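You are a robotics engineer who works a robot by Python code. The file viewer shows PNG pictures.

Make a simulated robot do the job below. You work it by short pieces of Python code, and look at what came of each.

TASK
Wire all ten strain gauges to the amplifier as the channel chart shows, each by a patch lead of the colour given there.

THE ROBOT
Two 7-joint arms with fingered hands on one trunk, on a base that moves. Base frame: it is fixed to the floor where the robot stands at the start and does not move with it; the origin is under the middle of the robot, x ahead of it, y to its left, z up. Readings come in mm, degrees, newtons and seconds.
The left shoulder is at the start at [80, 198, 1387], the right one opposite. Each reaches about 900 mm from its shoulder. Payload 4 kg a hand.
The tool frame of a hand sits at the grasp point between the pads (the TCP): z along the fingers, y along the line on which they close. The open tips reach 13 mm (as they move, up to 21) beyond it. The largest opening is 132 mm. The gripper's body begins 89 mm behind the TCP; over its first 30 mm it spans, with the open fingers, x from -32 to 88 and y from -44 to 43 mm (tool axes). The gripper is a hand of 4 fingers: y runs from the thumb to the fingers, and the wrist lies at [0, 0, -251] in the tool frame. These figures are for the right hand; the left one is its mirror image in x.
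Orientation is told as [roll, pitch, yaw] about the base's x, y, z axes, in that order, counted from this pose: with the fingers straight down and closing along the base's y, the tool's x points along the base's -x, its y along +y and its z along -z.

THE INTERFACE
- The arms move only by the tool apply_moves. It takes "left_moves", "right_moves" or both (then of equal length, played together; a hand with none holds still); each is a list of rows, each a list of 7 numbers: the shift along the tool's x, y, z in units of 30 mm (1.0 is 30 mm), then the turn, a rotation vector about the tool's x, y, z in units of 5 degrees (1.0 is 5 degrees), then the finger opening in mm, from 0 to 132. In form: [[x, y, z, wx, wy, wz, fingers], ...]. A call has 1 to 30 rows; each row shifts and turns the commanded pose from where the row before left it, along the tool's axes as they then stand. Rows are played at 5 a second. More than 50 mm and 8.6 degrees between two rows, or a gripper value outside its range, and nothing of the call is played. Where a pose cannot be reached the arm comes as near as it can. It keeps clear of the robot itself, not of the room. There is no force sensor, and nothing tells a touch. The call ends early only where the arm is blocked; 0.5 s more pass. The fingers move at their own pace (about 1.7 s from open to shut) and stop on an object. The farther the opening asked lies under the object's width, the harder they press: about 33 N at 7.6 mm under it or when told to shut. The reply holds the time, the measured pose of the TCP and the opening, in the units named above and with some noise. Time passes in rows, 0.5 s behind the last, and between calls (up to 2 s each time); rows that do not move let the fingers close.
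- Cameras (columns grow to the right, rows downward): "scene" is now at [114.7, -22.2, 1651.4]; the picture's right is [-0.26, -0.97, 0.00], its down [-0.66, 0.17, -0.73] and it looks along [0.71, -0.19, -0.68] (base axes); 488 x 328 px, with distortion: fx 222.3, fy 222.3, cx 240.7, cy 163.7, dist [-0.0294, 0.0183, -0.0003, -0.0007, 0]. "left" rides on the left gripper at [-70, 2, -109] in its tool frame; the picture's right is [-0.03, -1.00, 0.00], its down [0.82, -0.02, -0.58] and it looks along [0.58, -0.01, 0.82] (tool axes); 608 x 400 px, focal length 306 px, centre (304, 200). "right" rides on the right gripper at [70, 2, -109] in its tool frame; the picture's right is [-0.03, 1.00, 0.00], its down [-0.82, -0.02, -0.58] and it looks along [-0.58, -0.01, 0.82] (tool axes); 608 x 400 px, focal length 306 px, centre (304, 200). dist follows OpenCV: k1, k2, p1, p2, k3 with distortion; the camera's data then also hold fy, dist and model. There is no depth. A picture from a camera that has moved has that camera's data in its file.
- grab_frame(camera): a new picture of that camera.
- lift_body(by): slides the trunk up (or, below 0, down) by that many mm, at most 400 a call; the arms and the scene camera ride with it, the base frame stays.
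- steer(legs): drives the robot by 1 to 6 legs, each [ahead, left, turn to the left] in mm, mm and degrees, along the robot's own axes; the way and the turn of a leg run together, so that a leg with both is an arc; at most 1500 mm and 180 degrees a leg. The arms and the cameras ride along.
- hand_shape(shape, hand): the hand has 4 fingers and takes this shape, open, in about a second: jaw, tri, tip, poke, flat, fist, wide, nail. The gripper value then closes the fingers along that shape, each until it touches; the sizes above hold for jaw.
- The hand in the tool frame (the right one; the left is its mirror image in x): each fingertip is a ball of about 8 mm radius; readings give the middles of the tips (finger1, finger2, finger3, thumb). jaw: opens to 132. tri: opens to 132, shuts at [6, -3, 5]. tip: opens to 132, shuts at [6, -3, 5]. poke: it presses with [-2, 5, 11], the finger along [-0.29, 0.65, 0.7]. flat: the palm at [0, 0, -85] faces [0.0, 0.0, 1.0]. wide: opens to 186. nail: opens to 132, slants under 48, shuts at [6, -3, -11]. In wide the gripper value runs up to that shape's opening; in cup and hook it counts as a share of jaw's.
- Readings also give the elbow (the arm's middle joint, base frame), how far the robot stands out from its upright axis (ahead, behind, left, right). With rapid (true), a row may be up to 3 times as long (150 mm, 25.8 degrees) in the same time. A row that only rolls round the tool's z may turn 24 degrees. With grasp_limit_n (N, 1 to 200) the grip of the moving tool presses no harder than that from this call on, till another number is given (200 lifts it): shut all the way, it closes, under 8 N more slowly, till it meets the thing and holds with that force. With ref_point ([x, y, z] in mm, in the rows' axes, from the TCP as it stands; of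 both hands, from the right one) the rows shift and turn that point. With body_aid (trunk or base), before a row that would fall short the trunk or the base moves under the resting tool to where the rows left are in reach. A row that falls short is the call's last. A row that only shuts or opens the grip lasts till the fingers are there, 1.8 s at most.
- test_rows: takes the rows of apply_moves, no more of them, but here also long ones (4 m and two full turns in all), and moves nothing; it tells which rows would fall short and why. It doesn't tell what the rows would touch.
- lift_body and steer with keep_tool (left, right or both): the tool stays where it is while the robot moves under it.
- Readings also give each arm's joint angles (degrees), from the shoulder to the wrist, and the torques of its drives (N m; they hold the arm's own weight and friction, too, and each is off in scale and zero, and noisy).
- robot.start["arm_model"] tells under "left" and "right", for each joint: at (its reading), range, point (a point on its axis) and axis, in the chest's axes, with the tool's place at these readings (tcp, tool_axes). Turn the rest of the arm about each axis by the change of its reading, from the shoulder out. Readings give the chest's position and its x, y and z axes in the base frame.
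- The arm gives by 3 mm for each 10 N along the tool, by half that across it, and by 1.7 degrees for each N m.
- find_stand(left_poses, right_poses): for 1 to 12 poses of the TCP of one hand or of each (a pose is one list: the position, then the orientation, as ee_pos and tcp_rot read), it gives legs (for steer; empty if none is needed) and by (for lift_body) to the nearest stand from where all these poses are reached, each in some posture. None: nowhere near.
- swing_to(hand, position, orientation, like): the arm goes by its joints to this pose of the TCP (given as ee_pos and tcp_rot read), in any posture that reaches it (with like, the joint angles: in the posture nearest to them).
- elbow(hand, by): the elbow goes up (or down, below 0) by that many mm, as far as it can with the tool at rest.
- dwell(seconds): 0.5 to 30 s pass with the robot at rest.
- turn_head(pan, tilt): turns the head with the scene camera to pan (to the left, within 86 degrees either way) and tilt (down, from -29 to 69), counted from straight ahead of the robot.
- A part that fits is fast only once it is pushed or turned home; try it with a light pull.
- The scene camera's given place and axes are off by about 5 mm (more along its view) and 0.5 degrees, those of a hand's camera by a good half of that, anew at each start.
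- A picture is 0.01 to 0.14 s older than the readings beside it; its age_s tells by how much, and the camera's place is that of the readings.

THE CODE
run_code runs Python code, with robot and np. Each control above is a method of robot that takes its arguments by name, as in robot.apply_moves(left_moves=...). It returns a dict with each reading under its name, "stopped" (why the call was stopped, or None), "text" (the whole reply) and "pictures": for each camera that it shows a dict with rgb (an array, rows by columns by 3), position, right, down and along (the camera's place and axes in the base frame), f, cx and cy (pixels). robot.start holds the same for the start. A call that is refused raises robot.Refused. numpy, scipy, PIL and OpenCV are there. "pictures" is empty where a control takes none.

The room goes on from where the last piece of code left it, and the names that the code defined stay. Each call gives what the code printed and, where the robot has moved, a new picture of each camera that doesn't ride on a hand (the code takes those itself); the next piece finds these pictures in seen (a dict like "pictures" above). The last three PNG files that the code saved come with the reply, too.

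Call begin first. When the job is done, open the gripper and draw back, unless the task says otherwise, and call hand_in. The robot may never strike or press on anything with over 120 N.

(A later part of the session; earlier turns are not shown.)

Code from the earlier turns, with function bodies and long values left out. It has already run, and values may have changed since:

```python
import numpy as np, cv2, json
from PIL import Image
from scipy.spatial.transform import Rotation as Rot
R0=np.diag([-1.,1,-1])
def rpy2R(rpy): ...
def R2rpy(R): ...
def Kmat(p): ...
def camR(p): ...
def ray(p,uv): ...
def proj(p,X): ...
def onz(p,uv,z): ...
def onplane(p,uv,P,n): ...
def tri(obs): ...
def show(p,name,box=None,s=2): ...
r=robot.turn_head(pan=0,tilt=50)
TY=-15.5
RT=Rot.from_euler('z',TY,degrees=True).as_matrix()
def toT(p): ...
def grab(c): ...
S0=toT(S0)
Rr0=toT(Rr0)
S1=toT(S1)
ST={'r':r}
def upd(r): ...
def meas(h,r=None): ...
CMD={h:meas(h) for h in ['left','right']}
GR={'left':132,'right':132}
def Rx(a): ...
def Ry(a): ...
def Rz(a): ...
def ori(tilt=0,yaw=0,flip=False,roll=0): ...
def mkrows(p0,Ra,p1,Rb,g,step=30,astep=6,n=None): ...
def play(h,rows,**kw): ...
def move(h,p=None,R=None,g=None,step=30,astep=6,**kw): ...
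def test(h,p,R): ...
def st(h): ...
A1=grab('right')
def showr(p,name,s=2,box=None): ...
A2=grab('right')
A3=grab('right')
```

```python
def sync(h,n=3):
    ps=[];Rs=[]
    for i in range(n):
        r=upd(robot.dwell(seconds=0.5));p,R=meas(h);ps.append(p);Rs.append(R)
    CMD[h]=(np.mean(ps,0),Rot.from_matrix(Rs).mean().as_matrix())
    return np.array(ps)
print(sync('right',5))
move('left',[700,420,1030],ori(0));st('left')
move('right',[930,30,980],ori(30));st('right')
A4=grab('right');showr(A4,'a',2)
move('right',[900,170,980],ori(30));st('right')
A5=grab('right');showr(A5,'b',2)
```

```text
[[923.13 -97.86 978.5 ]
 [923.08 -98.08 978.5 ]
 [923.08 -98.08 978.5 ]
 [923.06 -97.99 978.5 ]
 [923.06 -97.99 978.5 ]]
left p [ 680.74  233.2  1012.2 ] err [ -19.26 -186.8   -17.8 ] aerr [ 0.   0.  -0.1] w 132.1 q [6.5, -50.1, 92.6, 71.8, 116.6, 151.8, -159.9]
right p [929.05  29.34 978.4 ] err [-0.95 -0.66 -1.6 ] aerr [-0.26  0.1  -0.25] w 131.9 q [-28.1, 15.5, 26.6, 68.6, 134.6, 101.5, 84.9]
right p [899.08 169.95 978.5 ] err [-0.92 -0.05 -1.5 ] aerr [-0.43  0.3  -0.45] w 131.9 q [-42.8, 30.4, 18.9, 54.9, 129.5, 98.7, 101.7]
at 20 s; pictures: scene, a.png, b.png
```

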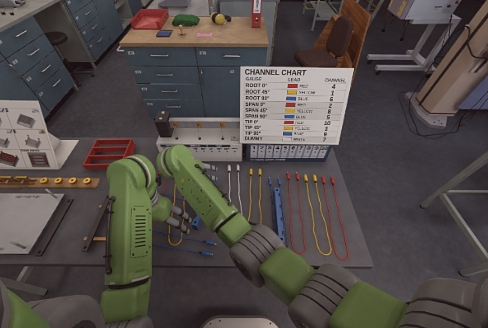

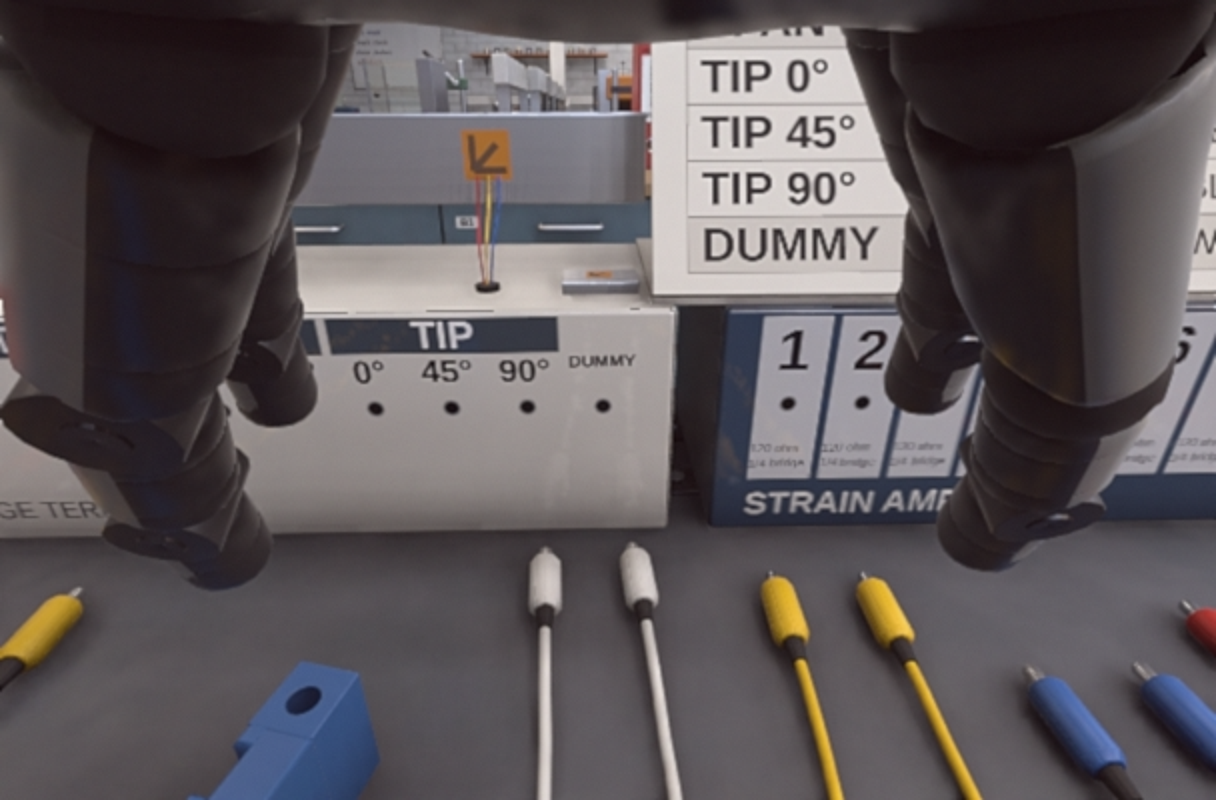

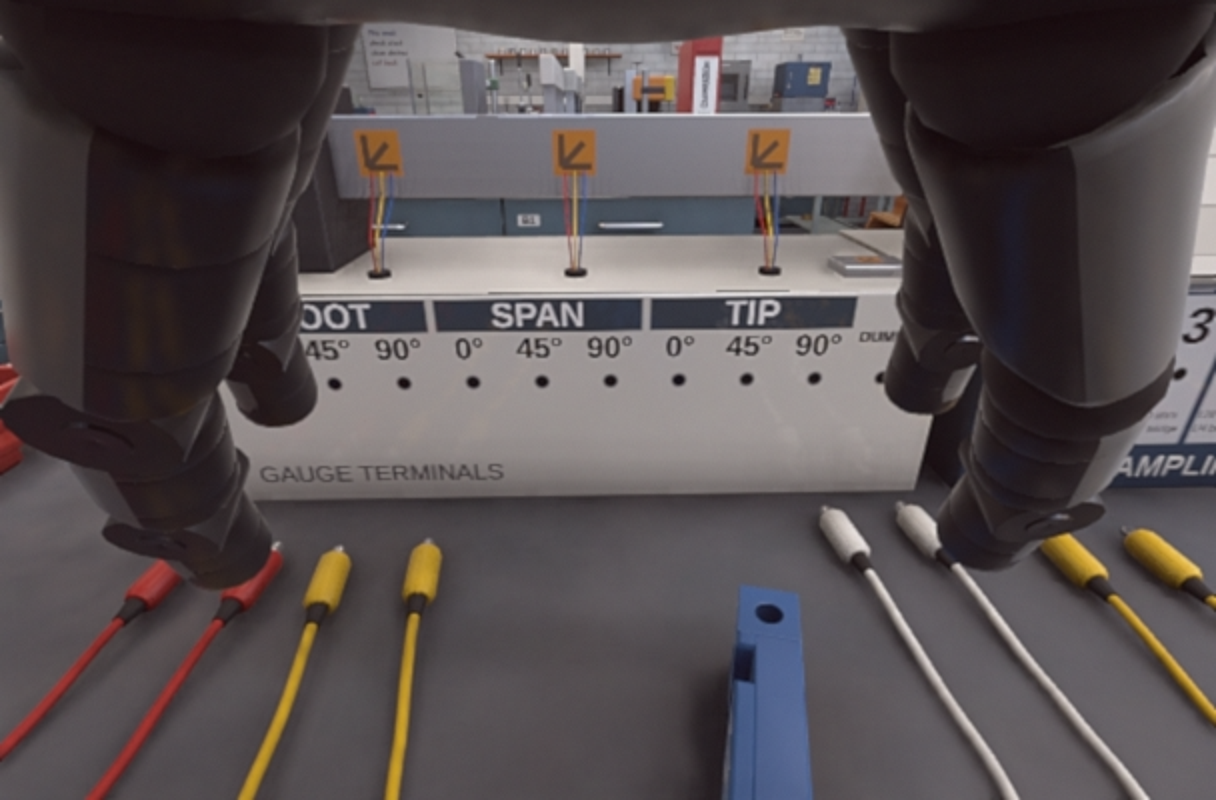

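```python
class Short(Exception): pass
def move(h,p=None,R=None,g=None,step=30,astep=6,tol=4,check=True,**kw):
    p0,Ra=CMD[h]
    p=p0 if p is None else np.array(p,float); R=Ra if R is None else R
    if g is not None: GR[h]=g
    rows=mkrows(p0,Ra,p,R,GR[h],step,astep)
    if check and (np.linalg.norm(p-p0)>15 or len(rows)>2):
        t=robot.test_rows(**{h+'_moves':mkrows(p0,Ra,p,R,GR[h],n=min(30,len(rows)))})['text']
        if 'every row is in reach' not in t: raise Short(t)
    CMD[h]=(p,R)
    if not play(h,rows,**kw): raise Short('stopped')
    e=np.linalg.norm(meas(h)[0]-p)
    if e>tol:
        print(ST['r']['text'][:400]); st(h); raise Short('off by %.1f'%e)
sync('left',2)
move('right',[900,-60,1000],ori(30));st('right')
def blob(p,uv,rad=7):
    g=p['rgb'].astype(float).mean(2)
    u,v=uv
    for it in range(4):
        x0,y0=int(round(u)),int(round(v))
        w=g[y0-rad:y0+rad+1,x0-rad:x0+rad+1]
        bg=np.percentile(w,70);mn=w.min()
        m=np.clip((bg-w)/(bg-mn)-0.35,0,None)
        yy,xx=np.mgrid[y0-rad:y0+rad+1,x0-rad:x0+rad+1]
        m*=((xx-u)**2+(yy-v)**2<rad**2)
        u,v=(m*xx).sum()/m.sum(),(m*yy).sum()/m.sum()
    return np.array([u,v])
def unr(uv,s): return np.array([608-uv[0]/s-.5,400-uv[1]/s-.5])
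obs={}
def add(name,p,uv,s): obs.setdefault(name,[]).append((p,blob(p,unr(uv,s))))
for k,uv in zip(range(2,10),[(416,495),(509,493),(602,492),(695,490),(788,489),(880,487),(972,485),(1063,484)]): add('c%d'%k,A2,uv,2.5)
for k,uv in zip(['g10','c1','c2','c3','c4','c5'],[(408,495),(639,492),(732,490),(824,489),(916,487),(1008,486)]): add(k,A3,uv,2.5)
for k,uv in zip(['g7','g8','g9','g10','c1','c2'],[(376,408),(452,407),(527,406),(603,405),(788,403),(862,402)]): add(k,A4,uv,2)
for k,uv in zip(range(2,10),[(334,383),(404,382),(473,382),(542,381),(610,380),(679,379),(747,378),(814,378)]): add('g%d'%k,A5,uv,2)
for k,o in obs.items():
    if len(o)>1: print(k,*tri(o))
```

```text
right p [ 898.03  -59.37 1000.3 ] err [-1.97  0.63  0.3 ] aerr [-0.35  0.1  -0.3 ] w 131.9 q [-19.3, 2.0, 34.5, 82.3, 134.6, 110.1, 71.4]
c2 [1063.05  -91.    918.  ] [array([ 0.2, -0.6]), array([-0.3, -0.1]), array([0.2, 0.7])]
c3 [1063.92 -124.9   917.64] [array([-0. , -0.3]), array([0. , 0.3])]
c4 [1063.92 -159.2   917.38] [array([-0. , -0.3]), array([0. , 0.3])]
c5 [1063.8  -193.53  917.21] [array([-0. , -0.3]), array([0. , 0.3])]
g10 [1054.54   27.07  922.68] [array([-0. , -0.6]), array([0. , 0.6])]
c1 [1061.89  -56.73  918.42] [array([-0. , -0.4]), array([0. , 0.4])]
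g7 [1063.73  128.93  918.3 ] [array([0., 0.]), array([-0., -0.])]
g8 [1063.67   94.96  918.13] [array([0., 0.]), array([-0., -0.])]
g9 [1063.43   60.97  918.06] [array([0., 0.]), array([-0., -0.])]
at 23 s; pictures: scene
```

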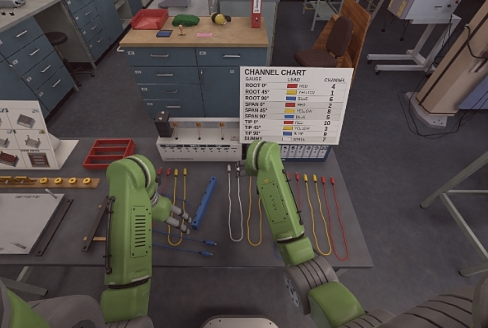

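```python
print('amp bottom left',tri([(A3,unr((578,642),2.5)),(A4,unr((712,526),2))]))
print('gauge bottom right',tri([(A3,unr((521,644),2.5)),(A4,unr((666,527),2)),(A5,unr((917,488),2))]))
print('blue tip',tri([(A2,unr((456,821),2.5)),(A3,unr((849,814),2.5)),(A4,unr((1028,667),2))]))
print('blue body rear',tri([(A2,unr((406,948),2.5)),(A3,unr((871,938),2.5)),(A4,unr((1108,770),2))]))
print('blue boot end',tri([(A2,unr((391,987),2.5)),(A3,unr((876,977),2.5))]))
print('red tip',tri([(A2,unr((743,742),2.5)),(A3,unr((1090,735),2.5))]))
print('red rear',tri([(A2,unr((734,838),2.5)),(A3,unr((1137,830),2.5))]))
print('bar hole',tri([(A4,unr((304,700),2)),(A5,unr((769,613),2))]))
print('chart corner',tri([(A1,unr((202,885),2.5)),(A3,unr((446,358),2.5)),(A4,unr((652,295),2))]))
AM=robot.start['arm_model']
def fk(h,q,full=False):
    m=AM[h];R=np.eye(3);t=np.zeros(3);pts=[];axs=[]
    for i in range(7):
        a=np.array(m['axis'][i]);a=a/np.linalg.norm(a);p=np.array(m['point'][i])
        pts.append(R@p+t);axs.append(R@a)
        Ri=Rot.from_rotvec(a*np.radians(q[i]-m['at'][i])).as_matrix()
        t=R@(p-Ri@p)+t;R=R@Ri
    P=R@np.array(m['tcp'])+t;Rt=R@np.array(m['tool_axes']).T
    return (P,Rt,np.array(pts),np.array(axs)) if full else (P,Rt)
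def chest():
    r=ST['r'];return RT.T@np.array(r['chest position']),RT.T@np.array(r['chest axes']).T
for h in ['left','right']:
    P,R=fk(h,ST['r'][h+'_joint angles']);c,C=chest();print(c+C@P,meas(h)[0],C@R)
print(chest())
```

```text
amp bottom left (array([1061.71,  -26.45,  852.  ]), [array([ 0. , -0.5]), array([0. , 0.5])])
gauge bottom right (array([1061.33,   -3.6 ,  852.54]), [array([ 0.1, -0.1]), array([-0.1,  0.7]), array([-0. , -0.6])])
blue tip (array([ 970.18, -124.26,  855.39]), [array([ 0.1, -0.7]), array([-0. , -0.2]), array([0.3, 0.9])])
blue body rear (array([ 932.05, -124.46,  854.79]), [array([-0.3, -0.5]), array([ 0.7, -0.3]), array([-0.2,  0.9])])
blue boot end (array([ 922.29, -124.54,  855.27]), [array([ 0. , -0.2]), array([0. , 0.2])])
red tip (array([1001.27, -209.42,  853.86]), [array([-0., -0.]), array([0., 0.])])
red rear (array([ 962.09, -206.65,  855.05]), [array([-0. , -0.1]), array([0. , 0.1])])
bar hole (array([937.31, 114.52, 887.86]), [array([-0. ,  0.1]), array([-0. , -0.1])])
chart corner (array([1069.09,    5.68,  967.6 ]), [array([0.6, 0.6]), array([-1.1, -1. ]), array([0.3, 0.4])])
[ 679.57  233.06 1013.4 ] [ 679.47  233.27 1012.6 ] [[-1.  0. -0.]
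 [ 0.  1. -0.]
 [ 0. -0. -1.]]
[ 898.52  -58.88 1001.56] [ 898.03  -59.37 1000.3 ] [[-0.87  0.01  0.5 ]
 [ 0.    1.   -0.01]
 [-0.5  -0.   -0.87]]
(array([ 299.16,    1.19, 1385.7 ]), array([[ 1., -0.,  0.],
       [ 0.,  1.,  0.],
       [-0., -0.,  1.]]))
at 23 s; pictures: none, as the robot has not moved
```

```python
ims=[]
for shp in ['nail','tip','tri']:
    upd(robot.hand_shape(shape=shp,hand='right'))
    print(shp,ST['r']['right_gripper_width'],ST['r']['right_fingertips'])
    for g in [48,26,13,0]:
        move('right',g=g);upd(robot.dwell(seconds=0.5))
        print(shp,g,ST['r']['right_gripper_width'],ST['r']['right_fingertips'])
        if g in(26,13): ims.append(grab('right')['rgb'][::-1,::-1])
show(np.vstack([np.hstack(ims[i:i+2]) for i in (0,2,4)]),'a',s=1.2)
```

```text
nail 131.9 [[18.4, 74.2, 4.9], [-18.0, 73.8, 5.1], [-18.9, -74.0, 4.9], [18.3, -74.7, 5.1]]
nail 48 48.5 [[18.3, 32.5, -10.8], [-17.7, 32.1, -10.2], [-17.7, -31.8, -10.3], [18.0, -32.2, -10.9]]
nail 26 24.5 [[18.1, 21.3, -10.3], [-17.7, 21.5, -11.2], [-17.8, -20.6, -10.6], [18.0, -21.3, -10.0]]
nail 13 11.8 [[18.1, 13.7, -11.2], [-17.9, 13.6, -11.0], [-17.9, -14.3, -11.1], [18.0, -13.8, -10.8]]
nail 0 0.0 [[18.0, 4.5, -11.7], [-18.3, 4.4, -12.2], [-17.9, -5.0, -11.6], [18.3, -3.8, -12.3]]
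tip 127.8 [[17.7, 67.4, 7.5], [-18.0, 69.3, 6.5], [-18.1, -68.3, 7.5], [18.5, -71.6, 7.8]]
tip 48 48.7 [[18.5, 32.4, 5.7], [-18.6, 32.4, 5.5], [-18.1, -31.3, 5.1], [18.5, -31.8, 5.4]]
tip 26 24.7 [[17.8, 21.2, 5.0], [-18.2, 20.3, 4.4], [-18.3, -21.6, 5.7], [18.7, -20.1, 5.3]]
tip 13 12.5 [[17.6, 13.9, 5.0], [-18.2, 14.3, 4.9], [-18.1, -13.7, 5.3], [17.8, -14.6, 4.4]]
tip 0 0.2 [[17.9, 5.6, 4.1], [-17.3, 4.0, 3.9], [-18.2, -4.3, 3.7], [18.1, -3.5, 4.8]]
tri 122.8 [[17.6, 70.6, 6.2], [-17.5, 68.7, 7.3], [-17.7, -69.6, 6.4], [18.5, -67.9, 8.5]]
tri 48 47.5 [[18.2, 31.3, 5.0], [-17.9, 31.8, 5.3], [-18.2, -32.4, 4.1], [17.6, -31.0, 6.6]]
tri 26 27.0 [[17.8, 20.8, 5.5], [-18.0, 20.6, 5.0], [-17.1, -20.8, 5.0], [18.1, -20.6, 5.0]]
tri 13 12.8 [[17.3, 14.3, 5.1], [-17.5, 14.6, 5.0], [-18.1, -14.5, 5.9], [18.1, -15.0, 5.7]]
tri 0 0.1 [[17.5, 5.1, 5.9], [-17.9, 5.2, 4.9], [-17.8, -3.9, 3.9], [16.9, -3.5, 3.8]]
at 49 s; pictures: scene, a.png
```

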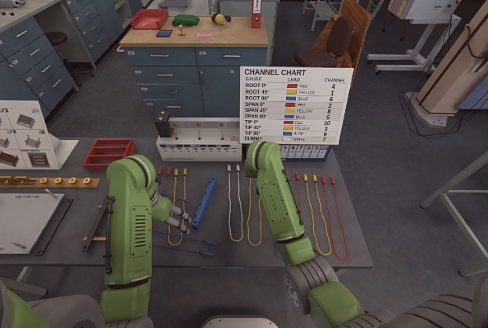

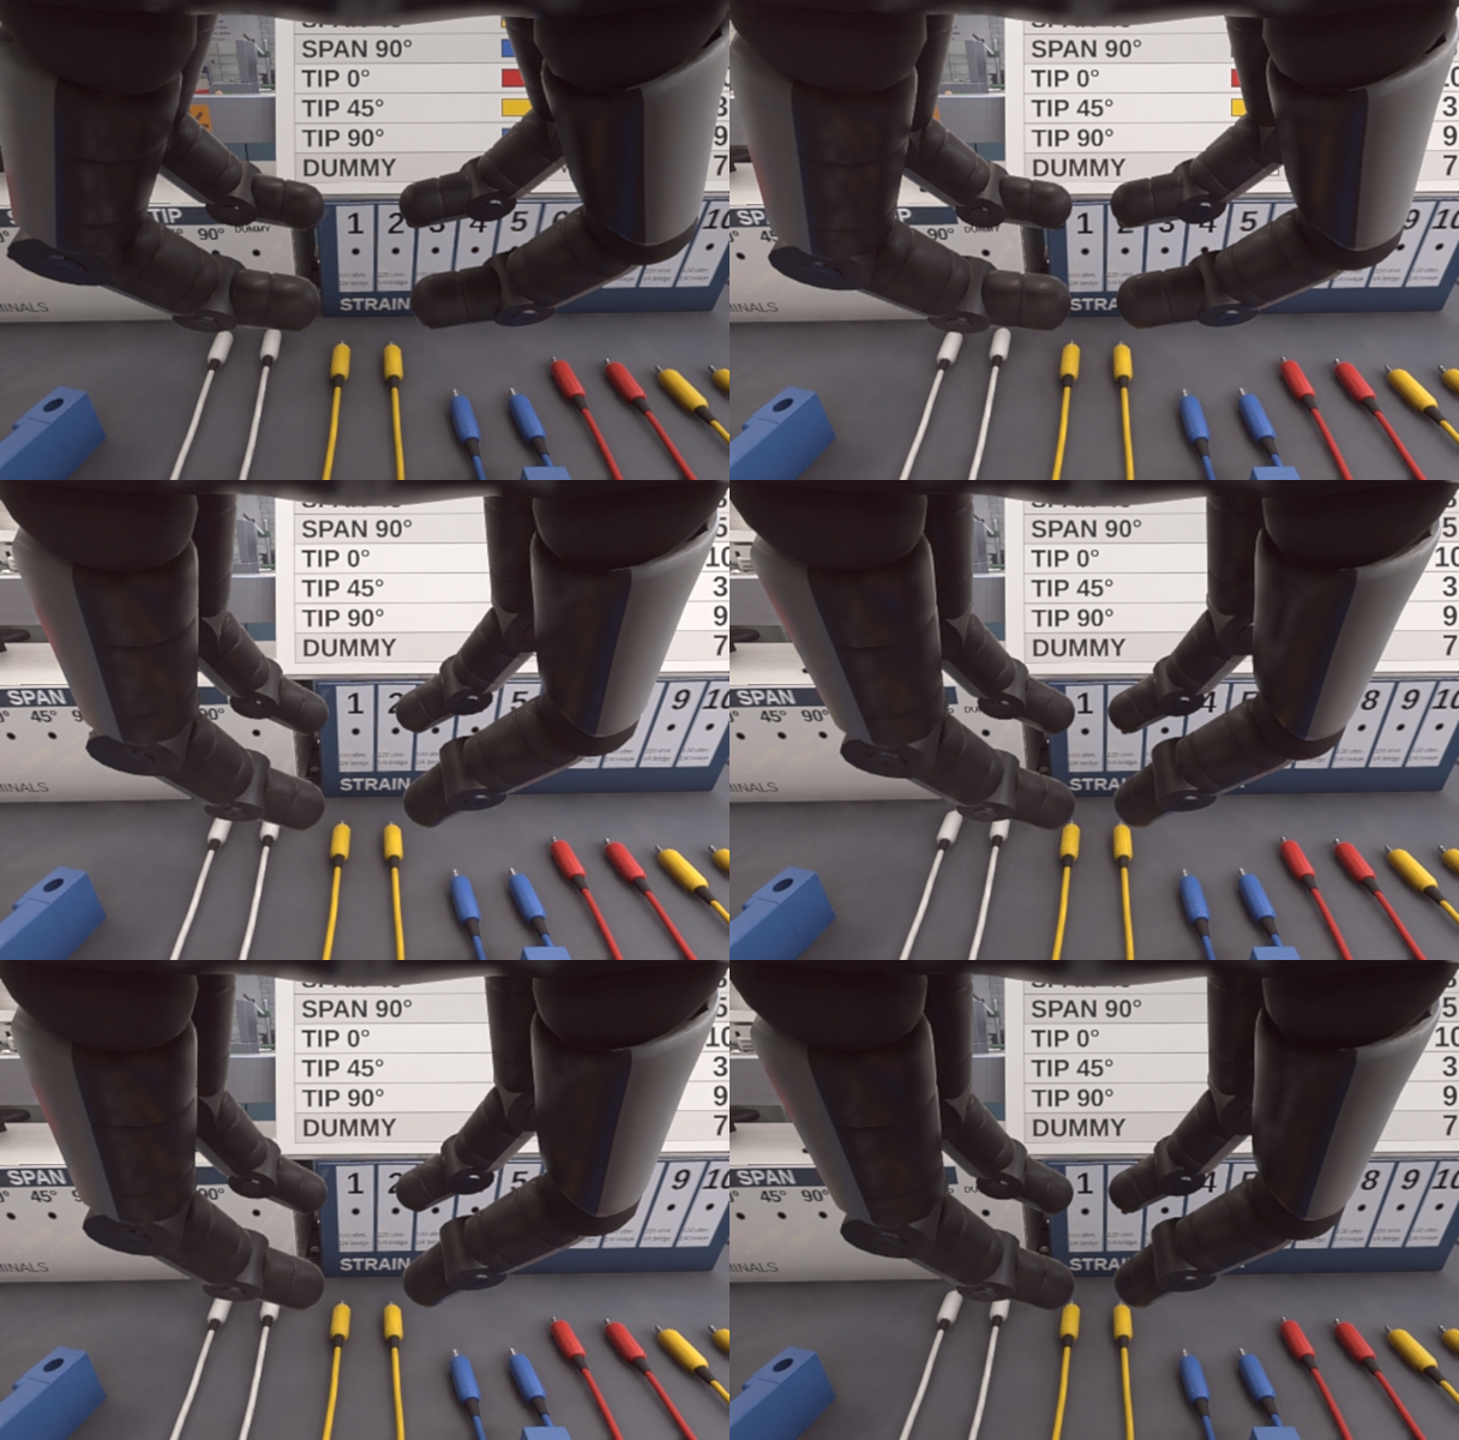

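```python
def profile(p,h,xp,s=5):
    P,R=meas(h)
    ys=np.arange(-80,80,1/s);zs=np.arange(-60,25,1/s)
    Y,Z=np.meshgrid(ys,zs)
    X=P+np.stack([np.full(Y.shape,xp),Y,Z],-1).reshape(-1,3)@R.T
    Yc=(X-p['position'])@camR(p)
    uv=(Yc[:,:2]/Yc[:,2:]*p['f']+[p['cx'],p['cy']]).reshape(Y.shape+(2,)).astype(np.float32)
    im=cv2.remap(p['rgb'],uv[...,0],uv[...,1],cv2.INTER_CUBIC)
    im=(255*(im/255.)**0.6).astype(np.uint8)
    for y in (-34,0,34): cv2.circle(im,(int((y+80)*s),int((6.5+60)*s)),int(6.5*s),(255,0,0),1)
    for y in (-14.5,14.5): cv2.circle(im,(int((y+80)*s),int((5+60)*s)),int(8*s),(0,255,0),1)
    return im
out=[]
for shp in ['tip','jaw']:
    upd(robot.hand_shape(shape=shp,hand='right'))
    move('right',g=13);upd(robot.dwell(seconds=0.5))
    print(shp,ST['r']['right_gripper_width'],ST['r']['right_fingertips'])
    p=grab('right');out.append(np.hstack([profile(p,'right',18),profile(p,'right',-18)]))
show(np.vstack(out),'a',s=1)
```

```text
tip 12.4 [[18.0, 14.1, 5.3], [-17.9, 14.5, 4.7], [-18.4, -13.9, 5.2], [17.7, -15.6, 5.5]]
jaw 11.7 [[17.9, 14.7, 4.9], [-17.8, 14.0, 5.0], [-18.5, -13.7, 6.2], [18.5, -14.1, 4.9]]
at 58 s; pictures: scene, a.png
```

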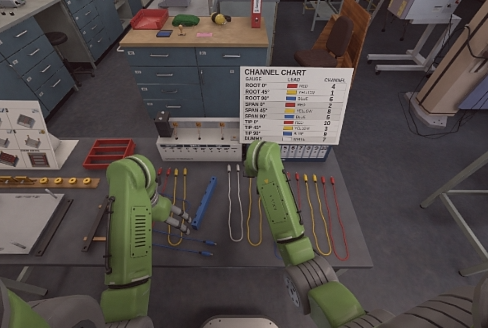

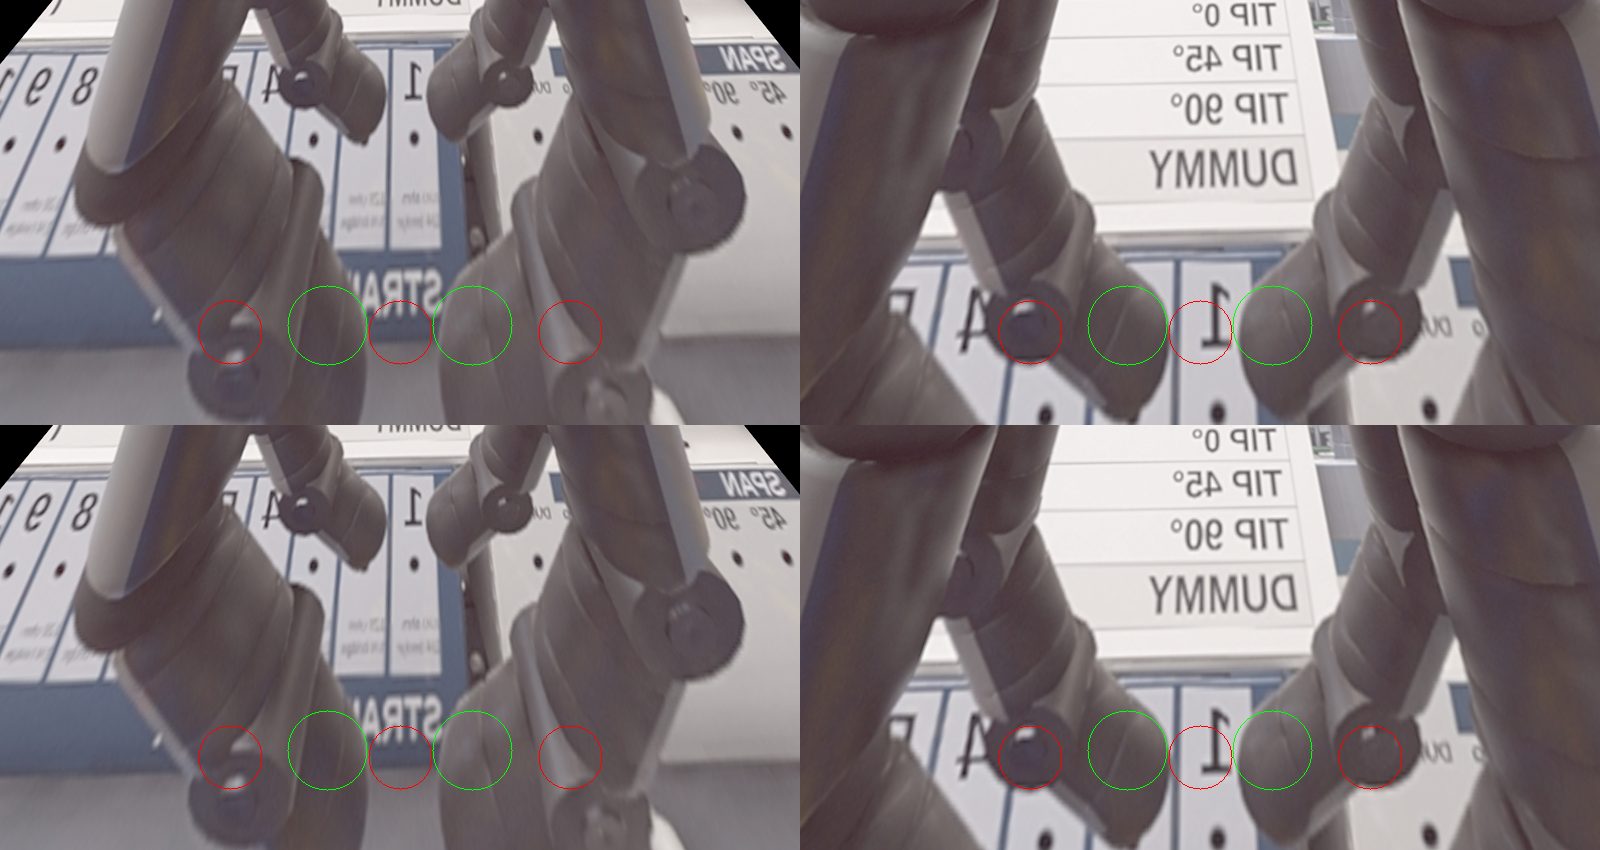

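```python
from scipy.optimize import least_squares
def ik(h,p,R,q0,c=None,wq=0.002):
    C=np.eye(3)
    if c is None: c,C=chest()
    rg=np.array(AM[h]['range']);mid=rg.mean(1);hw=(rg[:,1]-rg[:,0])/2
    def f(q):
        P,Rt=fk(h,q)
        return np.r_[(c+C@P-p),np.degrees(Rot.from_matrix(C@Rt@R.T).as_rotvec())*3,((q-mid)/hw)**4*0.3]
    s=least_squares(f,np.clip(q0,rg[:,0]+.1,rg[:,1]-.1),bounds=(rg[:,0],rg[:,1]),max_nfev=60)
    return s.x,np.linalg.norm(s.fun[:6]),np.minimum(s.x-rg[:,0],rg[:,1]-s.x).min()
def iks(h,p,R,c=None,n=12):
    rg=np.array(AM[h]['range']);out=[]
    rs=np.random.RandomState(0)
    for i in range(n):
        q,e,m=ik(h,np.array(p,float),R,rs.uniform(rg[:,0],rg[:,1])*0.8,c)
        if e<1 and not any(np.abs(q-o[0]).max()<10 for o in out): out.append((q,m))
    return sorted(out,key=lambda o:-o[1])
c=np.array([430,0,1386.])
q0=np.array(ST['r']['right_joint angles'])
for p in [(1030,-363,923),(1030,-57,923),(1030,130,923),(1030,333,923),(980,-400,862),(980,370,862),(800,-200,862),(720,130,862),(950,0,1100)]:
    q,e,m=ik('right',np.array(p,float),ori(0),q0,c);print('R',p,q.round(),round(e,1),round(m))
for p in [(1030,333,923),(1030,27,923),(1030,-160,923)]:
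    for q,m in iks('left',p,ori(0,flip=True),c): print('L',p,q.round(),round(m))
```

```text
R (1030, -363, 923) [ 18.  35.  10.  55. 136. 125.  29.] 0.0 28
R (1030, -57, 923) [-15.  32.  14.  55. 136. 126.  61.] 0.0 28
R (1030, 130, 923) [-32.  71. -12.  19. 153.  92.  95.] 2.5 11
R (1030, 333, 923) [-45.  71. -12.  19. 161.  69. 117.] 77.4 3
R (980, -400, 862) [ 23.  29.   6.  61. 141. 117.  27.] 0.0 23
R (980, 370, 862) [-50.  66. -12.  19. 164.  60. 124.] 88.7 0
R (800, -200, 862) [  1. -26.  35.  95. 132. 131.  42.] 0.0 32
R (720, 130, 862) [-57.  -8.  33.  76. 134. 128. 102.] 0.0 30
R (950, 0, 1100) [-24.   8.  82.  25. 116. 153.  50.] 0.0 11
L (1030, 333, 923) [  15.   29.   21.   50.   43. -124.  -61.] 40
L (1030, 333, 923) [  15.   25.   33.   39.   41. -119.  -64.] 37
L (1030, 333, 923) [ 15.  31.  15.  55. 135. 126.  31.] 29
L (1030, 27, 923) [ -18.   30.   25.   42.   41. -120.  -31.] 40
L (1030, 27, 923) [-18.  36.   9.  55. 136. 125.  65.] 28
L (1030, 27, 923) [-18.  27.  33.  33. 141. 116.  70.] 23
at 58 s; pictures: none, as the robot has not moved
```

```python
def swing(h,p,R,like=None):
    kw={} if like is None else {'like':[float(x) for x in like]}
    r=upd(robot.swing_to(hand=h,position=[float(x) for x in RT@np.array(p,float)],orientation=[float(x) for x in R2rpy(RT@R)],**kw))
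    CMD[h]=(np.array(p,float),R);st(h)
move('right',[760,-330,1050],ori(10),g=132)
pl=np.array([760,330,1060.])
for q,m in iks('left',pl,ori(10,flip=True)): print(q.round(),m)
for q,m in iks('right',CMD['right'][0],ori(10)): print('r',q.round(),m)
```

```text
[  21.  -26.   80.   67.   63. -146.  -51.] 14.950133540675694
r [  21.  -26.   78.   68.   61. -144.  -53.] 16.768003284570483
at 61 s; pictures: scene
```

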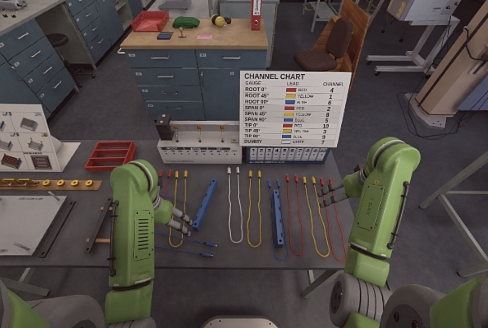

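```python
move('right',[760,-330,1130],ori(35))
q,m=iks('right',[760,-330,1130],ori(35))[0];print(q,m)
q,e,m=ik('right',np.array([760,-330,1130.]),ori(35),np.array([21,-26,78,68,61,-144,-53.]));print(q,e,m)
swing('right',[760,-330,1130],ori(35),like=q)
move('left',[740,260,1130],ori(35))
swing('left',[760,330,1130],ori(35,flip=True),like=q)
```

```text
[  28.98  -33.6    69.89   99.39   63.86 -130.39  -63.11] 25.10889008435467
[  28.98  -33.73   70.06   99.28   63.78 -130.27  -63.21] 0.00029601430734027626 24.936628799994025
right p [ 760.92 -330.58 1130.1 ] err [ 0.92 -0.58  0.1 ] aerr [ 0.25 -0.1  -0.03] w 131.9 q [29.5, -38.3, 78.9, 94.8, 64.1, -130.0, -63.5]
Traceback (most recent call last):
  File "code15", line 6, in <module>
    move('left',[740,260,1130],ori(35))
    ~~~~^^^^^^^^^^^^^^^^^^^^^^^^^^^^^^^
  File "code9", line 10, in move
    if 'every row is in reach' not in t: raise Short(t)
                                         ^^^^^^^^^^^^^^
Short: left hand would fall short: row 1, 2, 3, 4, 5, 6 (row 1: the arm would meet the robot's body; short by 23.0 mm and 6.0 degrees; another posture of the arm reaches the last pose; with body_aid the robot looks for a place from which the rows are in reach)
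left fingertips at the last pose, as now bent (base frame): [[819.0, 119.0, 1137.0], [791.0, 127.0, 1117.0], [751.0, -16.0, 1116.0], [780.0, -23.0, 1137.0]]
at 69 s; pictures: scene
```

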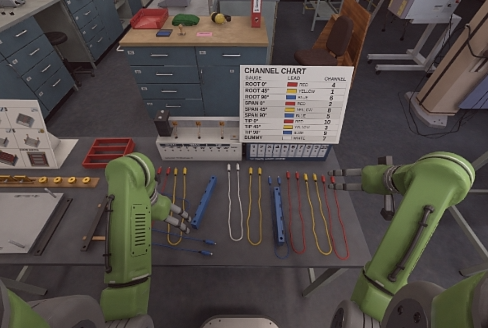

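```python
swing('left',[760,330,1130],ori(35,flip=True),like=q)
print(ST['r']['stands out'],ST['r']['left_elbow'])
```

```text
STOPPED: stopped (left hand): the arm was blocked (arm near the robot's body); the commanded pose is now the measured one
left p [ 852.17  160.26 1088.6 ] err [  92.17 -169.74  -41.4 ] aerr [-103.82   -4.75   66.62] w 132.1 q [6.7, -42.1, 51.2, 101.7, 45.2, -51.7, 22.4]
[602.0, 275.0, 283.0, 414.0] [363.8, 98.0, 1093.0]
at 73 s; pictures: scene
```

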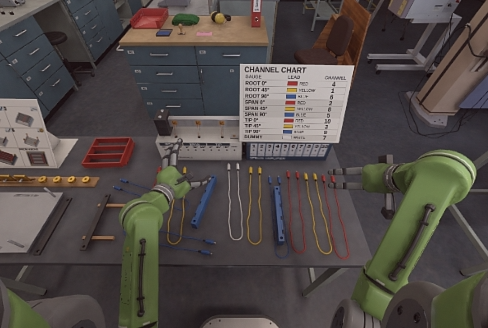

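```python
sync('left',1)
print(CMD['left'])
print(test('left',[860,300,1130],CMD['left'][1]))
print(test('left',[820,330,1130],ori(35,flip=True)))
```

```text
(array([ 852.63,  160.08, 1088.6 ]), array([[ 0.02,  0.4 ,  0.92],
       [ 0.79,  0.55, -0.26],
       [-0.61,  0.73, -0.3 ]]))
every row is in reach
left fingertips at the last pose, as now bent (base frame): [[950.0, 75.0, 1194.0], [958.0, 103.0, 1172.0], [880.0, 39.0, 1063.0], [871.0, 12.0, 1085.0]]
every row is in reach
left fingertips at the last pose, as now bent (base frame): [[849.0, 31.0, 1116.0], [877.0, 24.0, 1136.0], [917.0, 166.0, 1136.0], [889.0, 174.0, 1116.0]]
at 74 s; pictures: scene
```

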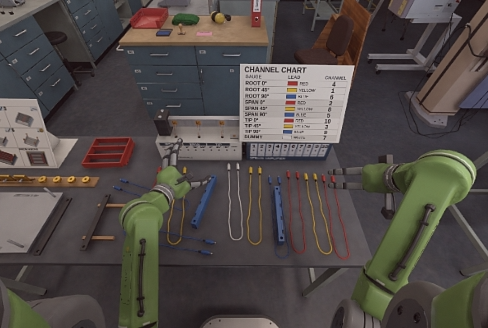

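```python
move('left',[820,330,1130],ori(35,flip=True));st('left')
upd(robot.steer(legs=[[110,0,0]]));print(ST['r']['robot x, y, heading'],chest()[0])
sync('left',1);sync('right',1);st('left');st('right')
upd(robot.turn_head(pan=0,tilt=58))
S2=grab('scene')
def ortho(p,z=852,u=(580,1100),v=(-480,640),s=1.2):
    us=np.arange(u[1],u[0],-1/s);vs=np.arange(v[1],v[0],-1/s)
    V,U=np.meshgrid(vs,us);X=np.stack([U,V,np.full(U.shape,z)],-1).reshape(-1,3)
    Y=(X-p['position'])@camR(p);x=Y[:,0]/Y[:,2];y=Y[:,1]/Y[:,2]
    if 'dist' in p:
        k1,k2,p1,p2,k3=p['dist'];r2=x*x+y*y;d=1+k1*r2+k2*r2*r2
        x,y=x*d+2*p1*x*y+p2*(r2+2*x*x),y*d+p1*(r2+2*y*y)+2*p2*x*y
    x[Y[:,2]<1]=-9
    im=cv2.remap(p['rgb'],(x*p['f']+p['cx']).reshape(U.shape).astype(np.float32),(y*p['f']+p['cy']).reshape(U.shape).astype(np.float32),cv2.INTER_CUBIC)
    g=100 if u[1]-u[0]>250 else 20
    for uu in range(int(np.ceil(u[0]/g))*g,int(u[1]),g):
        yy=int((u[1]-uu)*s);cv2.line(im,(0,yy),(8,yy),(0,255,0));cv2.putText(im,str(uu),(10,yy+4),0,0.4,(0,255,0))
        for vv in range(int(np.ceil(v[0]/g))*g,int(v[1]),g): cv2.circle(im,(int((v[1]-vv)*s),yy),1,(0,255,0),-1)
    for vv in range(int(np.ceil(v[0]/g))*g,int(v[1]),g):
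        xx=int((v[1]-vv)*s);cv2.putText(im,str(vv),(xx-12,12),0,0.4,(0,255,0))
    return im
show(ortho(S2),'a',s=1)
```

```text
STOPPED: stopped in row 1 (left hand): the arm was blocked (arm near the robot's body); the commanded pose is now the measured one
t: 74.7
left_ee_pos: [865.8, -74.6, 1088.5]
left_tcp_rot: [67.6, -37.7, -107.2]
left_gripper_width: 132.1
left_shape: jaw
left_fingertips: [[-18.4, 73.8, 4.5], [17.7, 74.0, 5.0], [18.1, -73.9, 5.7], [-18.3, -73.9, 5.2]]
left_joint angles: [6.6, -41.6, 50.4, 102.3, 45.2, -51.8, 22.7]
left_joint torques: [-0.34, 3.22, 10.76, 6.17, 0.59, 1.1, -0.13]
left_elbow: [365.6, 95.6, 1090.7]
right_ee_pos: [644.4, -521.8, 1128.9]
right_tcp_rot: [0.3, -35.1, -15.6]
right_gripper_width: 131.9
right_shape: jaw
right_fingertips: [[17.9, 74.0, 5.3], [-18.2, 74.3, 3.5], [-17.7, -73.5, 6.4], [17.6, -74.1, 6.0]]
r
Traceback (most recent call last):
  File "code18", line 2, in <module>
    move('left',[820,330,1130],ori(35,flip=True));st('left')
    ~~~~^^^^^^^^^^^^^^^^^^^^^^^^^^^^^^^^^^^^^^^^^
  File "code9", line 12, in move
    if not play(h,rows,**kw): raise Short('stopped')
                              ^^^^^^^^^^^^^^^^^^^^^^
Short: stopped
at 75 s; pictures: scene
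```

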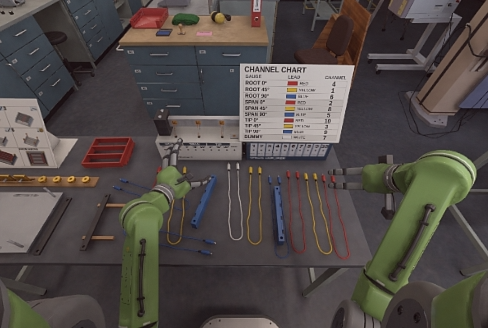

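```python
P,R,pts,axs=fk('left',ST['r']['left_joint angles'],True);print(pts)
move('left',CMD['left'][0]+[50,0,0],step=15);st('left')
```

```text
[[  78.4   197.8   100.2 ]
 [  78.49  197.79    0.2 ]
 [ -32.1   184.89 -125.52]
 [  28.91  191.91 -285.81]
 [ 132.28  203.92 -284.23]
 [ 324.58  226.17 -209.33]
 [ 388.79  207.76 -230.26]]
left p [ 903.97  159.06 1088.5 ] err [-0.28 -0.43  0.  ] aerr [ 0.    0.08 -0.06] w 132.1 q [5.5, -32.3, 51.0, 91.8, 43.8, -50.7, 23.4]
at 76 s; pictures: scene
```

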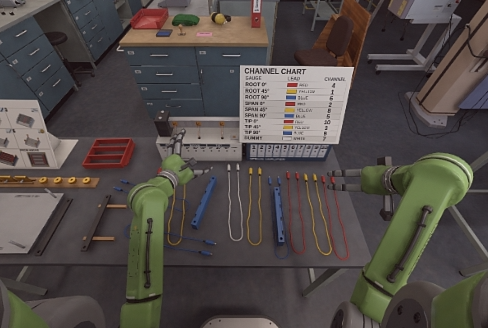

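```python
move('left',[860,300,1120],ori(35,flip=True));st('left')
move('left',[820,350,1120],ori(35,flip=True));st('left')
upd(robot.steer(legs=[[110,0,0]]));print(ST['r']['robot x, y, heading'],chest()[0])
sync('left',1);sync('right',1);st('left');st('right')
upd(robot.turn_head(pan=0,tilt=58))
S2=grab('scene')
def ortho(p,z=852,u=(580,1100),v=(-480,640),s=1.2):
    us=np.arange(u[1],u[0],-1/s);vs=np.arange(v[1],v[0],-1/s)
    V,U=np.meshgrid(vs,us);X=np.stack([U,V,np.full(U.shape,z)],-1).reshape(-1,3)
    Y=(X-p['position'])@camR(p);x=Y[:,0]/Y[:,2];y=Y[:,1]/Y[:,2]
    if 'dist' in p:
        k1,k2,p1,p2,k3=p['dist'];r2=x*x+y*y;d=1+k1*r2+k2*r2*r2
        x,y=x*d+2*p1*x*y+p2*(r2+2*x*x),y*d+p1*(r2+2*y*y)+2*p2*x*y
    x[Y[:,2]<1]=-9
    im=cv2.remap(p['rgb'],(x*p['f']+p['cx']).reshape(U.shape).astype(np.float32),(y*p['f']+p['cy']).reshape(U.shape).astype(np.float32),cv2.INTER_CUBIC)
    g=100 if u[1]-u[0]>250 else 20
    for uu in range(int(np.ceil(u[0]/g))*g,int(u[1]),g):
        yy=int((u[1]-uu)*s);cv2.line(im,(0,yy),(8,yy),(0,255,0));cv2.putText(im,str(uu),(10,yy+4),0,0.4,(0,255,0))
        for vv in range(int(np.ceil(v[0]/g))*g,int(v[1]),g): cv2.circle(im,(int((v[1]-vv)*s),yy),1,(0,255,0),-1)
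    for vv in range(int(np.ceil(v[0]/g))*g,int(v[1]),g):
        xx=int((v[1]-vv)*s);cv2.putText(im,str(vv),(xx-12,12),0,0.4,(0,255,0))
    return im
show(ortho(S2),'a',s=1)
```

```text
left p [ 861.09  300.96 1118.3 ] err [ 1.09  0.96 -1.7 ] aerr [-0.08  0.   -0.26] w 132.1 q [17.1, -11.5, 59.9, 87.6, 55.6, -127.6, -56.6]
left p [ 819.49  351.79 1118.7 ] err [-0.51  1.79 -1.3 ] aerr [-0.25 -0.   -0.07] w 132.1 q [27.5, -16.5, 62.7, 90.2, 63.8, -131.0, -61.4]
[389.5, -111.5, -15.5] [ 411.21    0.92 1380.4 ]
left p [ 928.89  350.59 1119.6 ] err [-0.98 -0.58 -0.1 ] aerr [-0.08 -0.    0.04] w 132.1 q [27.4, -16.5, 62.8, 90.1, 63.7, -131.1, -61.3]
right p [ 868.07 -330.02 1130.5 ] err [0. 0. 0.] aerr [-0. -0. -0.] w 131.9 q [29.3, -39.3, 79.7, 94.3, 63.1, -128.8, -64.4]
at 86 s; pictures: scene, a.png
```

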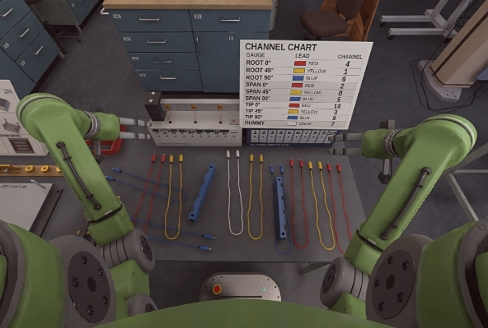

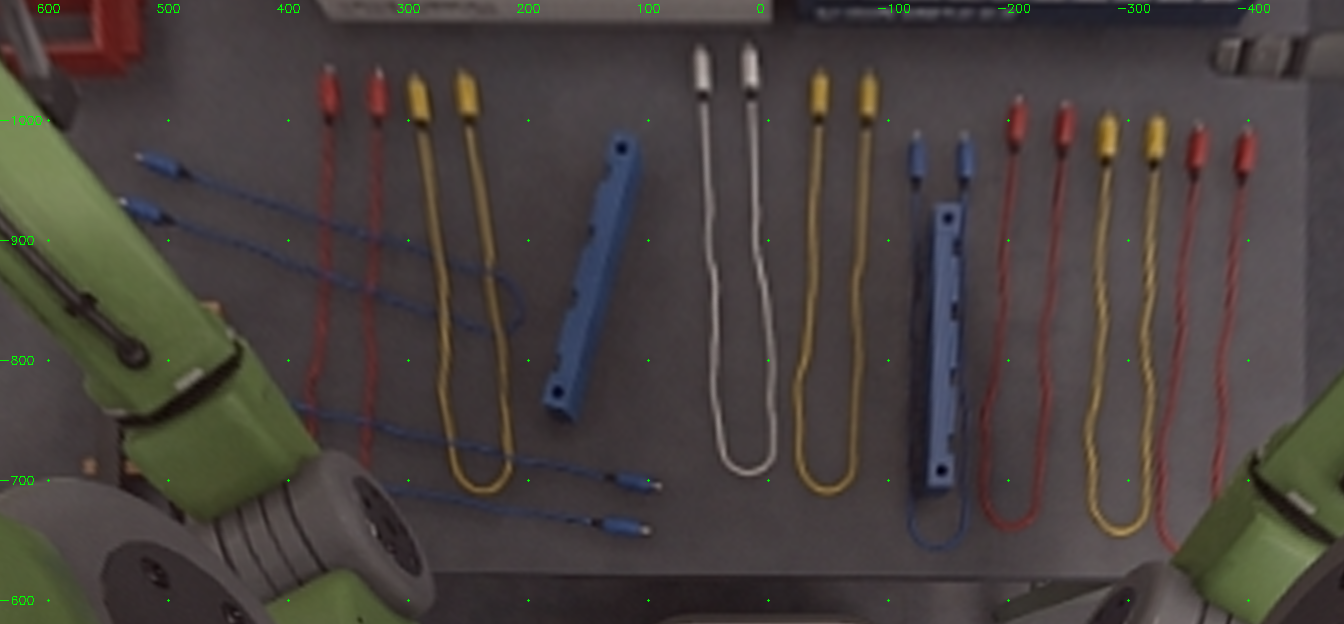

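```python
move('left',[860,330,1020],ori(0,flip=True));st('left')
L1=grab('left');showr(L1,'a',2)
move('right',[900,-250,1000],ori(10));st('right')
A6=grab('right');showr(A6,'b',2)
SOCK={}
for k in range(1,11):
    SOCK['g%d'%k]=np.array([1063.6,27+34*(10-k),918.1]);SOCK['c%d'%k]=np.array([1063.6,-57-34*(k-1),917.6])
def mark(p,X,name,s=2,box=None,rot=True):
    a=cv2.resize(p['rgb'],None,fx=s,fy=s,interpolation=cv2.INTER_CUBIC)
    for uv in np.atleast_2d(proj(p,np.array(X))):
        if np.abs(uv).max()<3000: cv2.circle(a,(int(round((uv[0]+.5)*s)),int(round((uv[1]+.5)*s))),2,(0,255,0),-1)
    if box: a=a[int(box[1]*s):int(box[3]*s),int(box[0]*s):int(box[2]*s)]
    if rot: a=a[::-1,::-1]
    if name: Image.fromarray(np.ascontiguousarray(a)).save(name+'.png')
    return a
mark(A6,list(SOCK.values()),'b');mark(L1,list(SOCK.values()),'a');
```

```text
left p [ 859.16  330.   1021.3 ] err [-0.84  0.    1.3 ] aerr [-0.1 -0.2  0.2] w 132.1 q [19.8, -20.2, 76.0, 58.6, 63.7, -151.8, -46.1]
right p [ 901.9  -249.97 1000.1 ] err [1.9  0.03 0.1 ] aerr [-0.1  -0.2  -0.02] w 131.9 q [8.1, -21.6, 66.3, 71.0, 50.8, -133.8, -48.1]
at 89 s; pictures: scene, b.png, a.png
```

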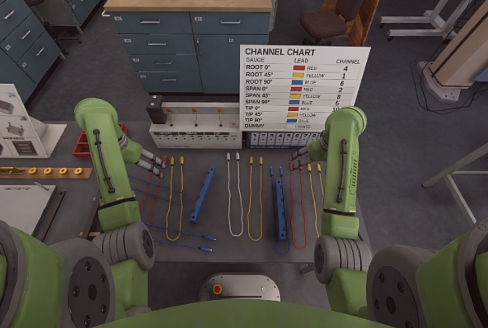

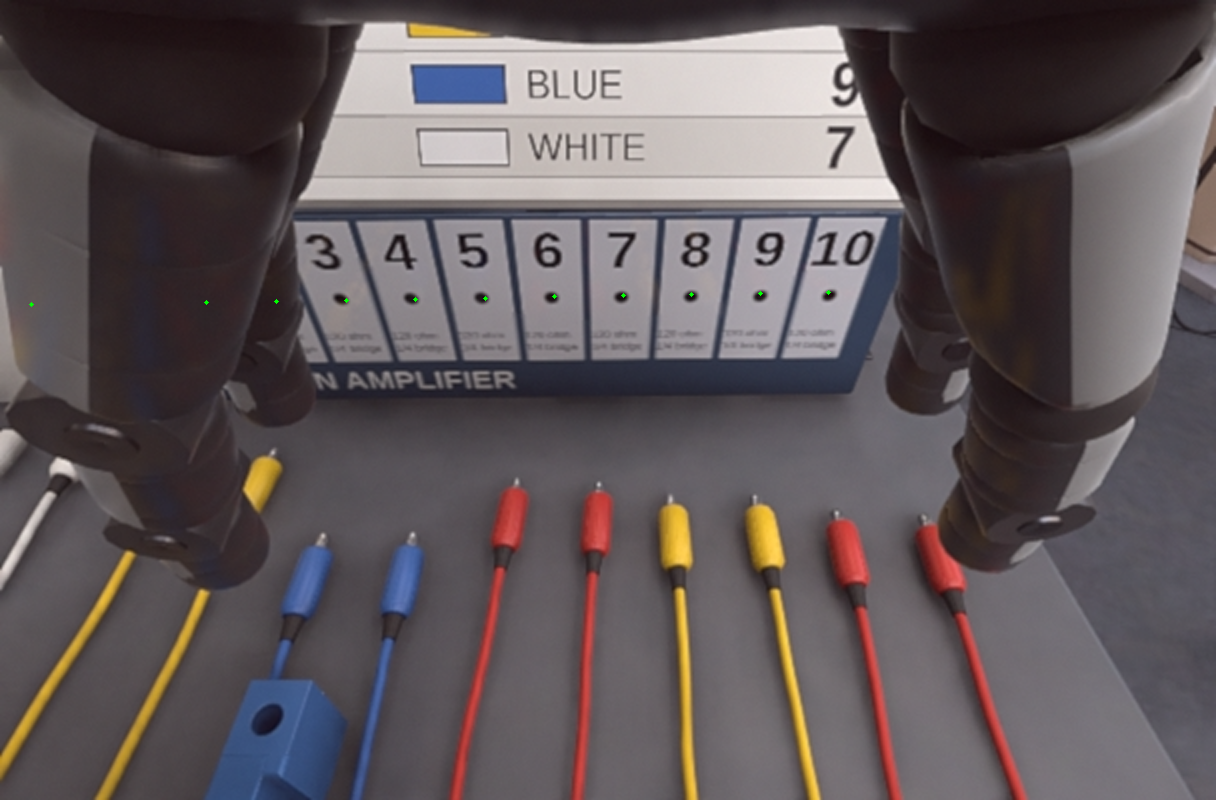

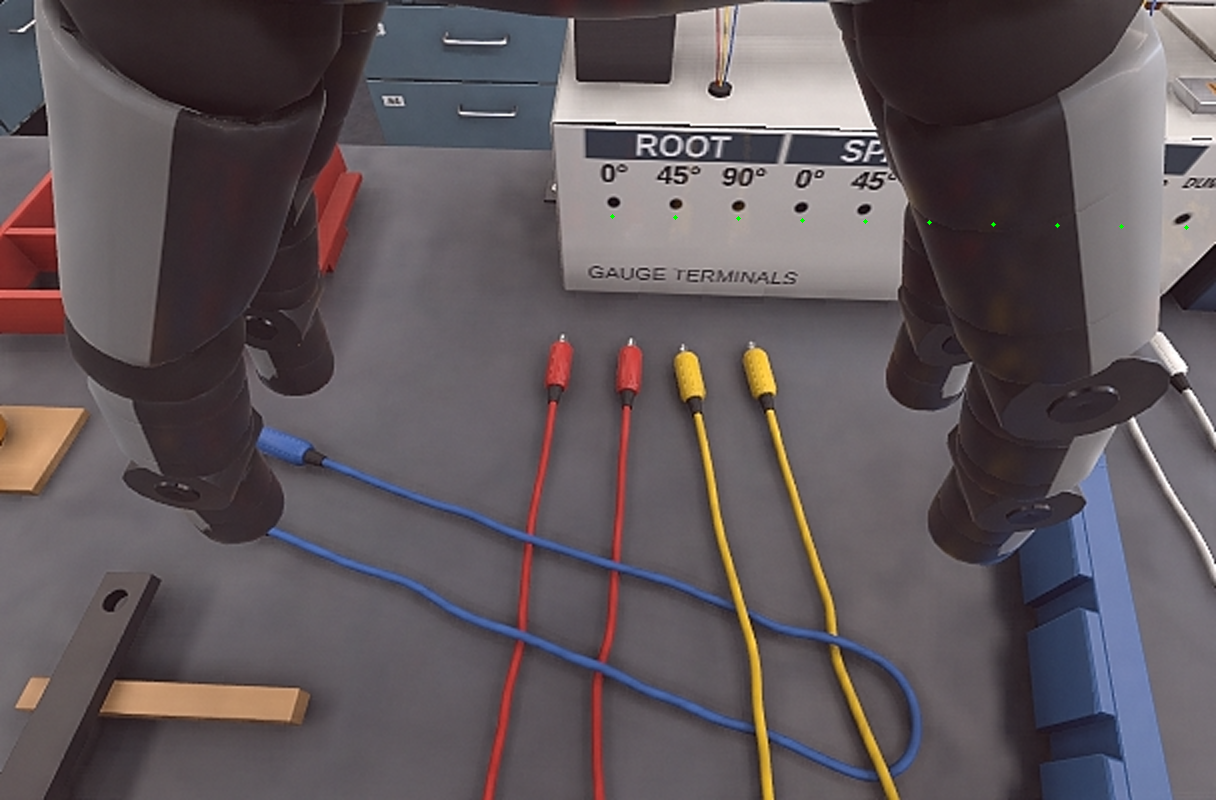

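```python
def O(h,tilt=0,yaw=0,roll=0): return ori(tilt,yaw,h=='left',roll)
def shot(h,wait=0.5):
    if wait: upd(robot.dwell(seconds=wait))
    p=grab(h);p['h']=h;p['tool']=meas(h);p['cmd']=CMD[h];return p
CAL=[]
for pos,t,y,ro in [((960,-290,960),0,0,0),((1000,-230,950),0,0,0),((990,-200,960),25,20,0),((990,-180,965),25,-20,0),((940,-120,990),45,0,15),((980,-80,960),15,0,-15),((1000,-20,950),5,0,0),((900,-30,1050),10,10,0),((980,80,960),20,25,0)]:
    try:
        move('right',pos,O('right',t,y,ro));CAL.append(shot('right'))
    except Short as e: print(pos,e)
move('right',[900,-330,1050],O('right',15))
for pos,t,y,ro in [((960,290,960),0,0,0),((1000,230,950),0,0,0),((990,200,960),25,-20,0),((990,180,965),25,20,0),((940,120,990),45,0,-15),((980,80,960),15,0,15),((1000,20,950),5,0,0),((900,30,1050),10,-10,0),((980,-80,960),20,-25,0)]:
    try:
        move('left',pos,O('left',t,y,ro));CAL.append(shot('left'))
    except Short as e: print(pos,e)
move('left',[900,330,1050],O('left',15))
def sheet(ims,name,n=3):
    while len(ims)%n: ims.append(np.zeros_like(ims[0]))
    Image.fromarray(np.vstack([np.hstack(ims[i:i+n]) for i in range(0,len(ims),n)])).save(name+'.png')
sheet([mark(p,list(SOCK.values()),None,1) for p in CAL if p['h']=='right'],'a')
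sheet([mark(p,list(SOCK.values()),None,1) for p in CAL if p['h']=='left'],'b')
```

```text
at 136 s; pictures: scene, a.png, b.png
```

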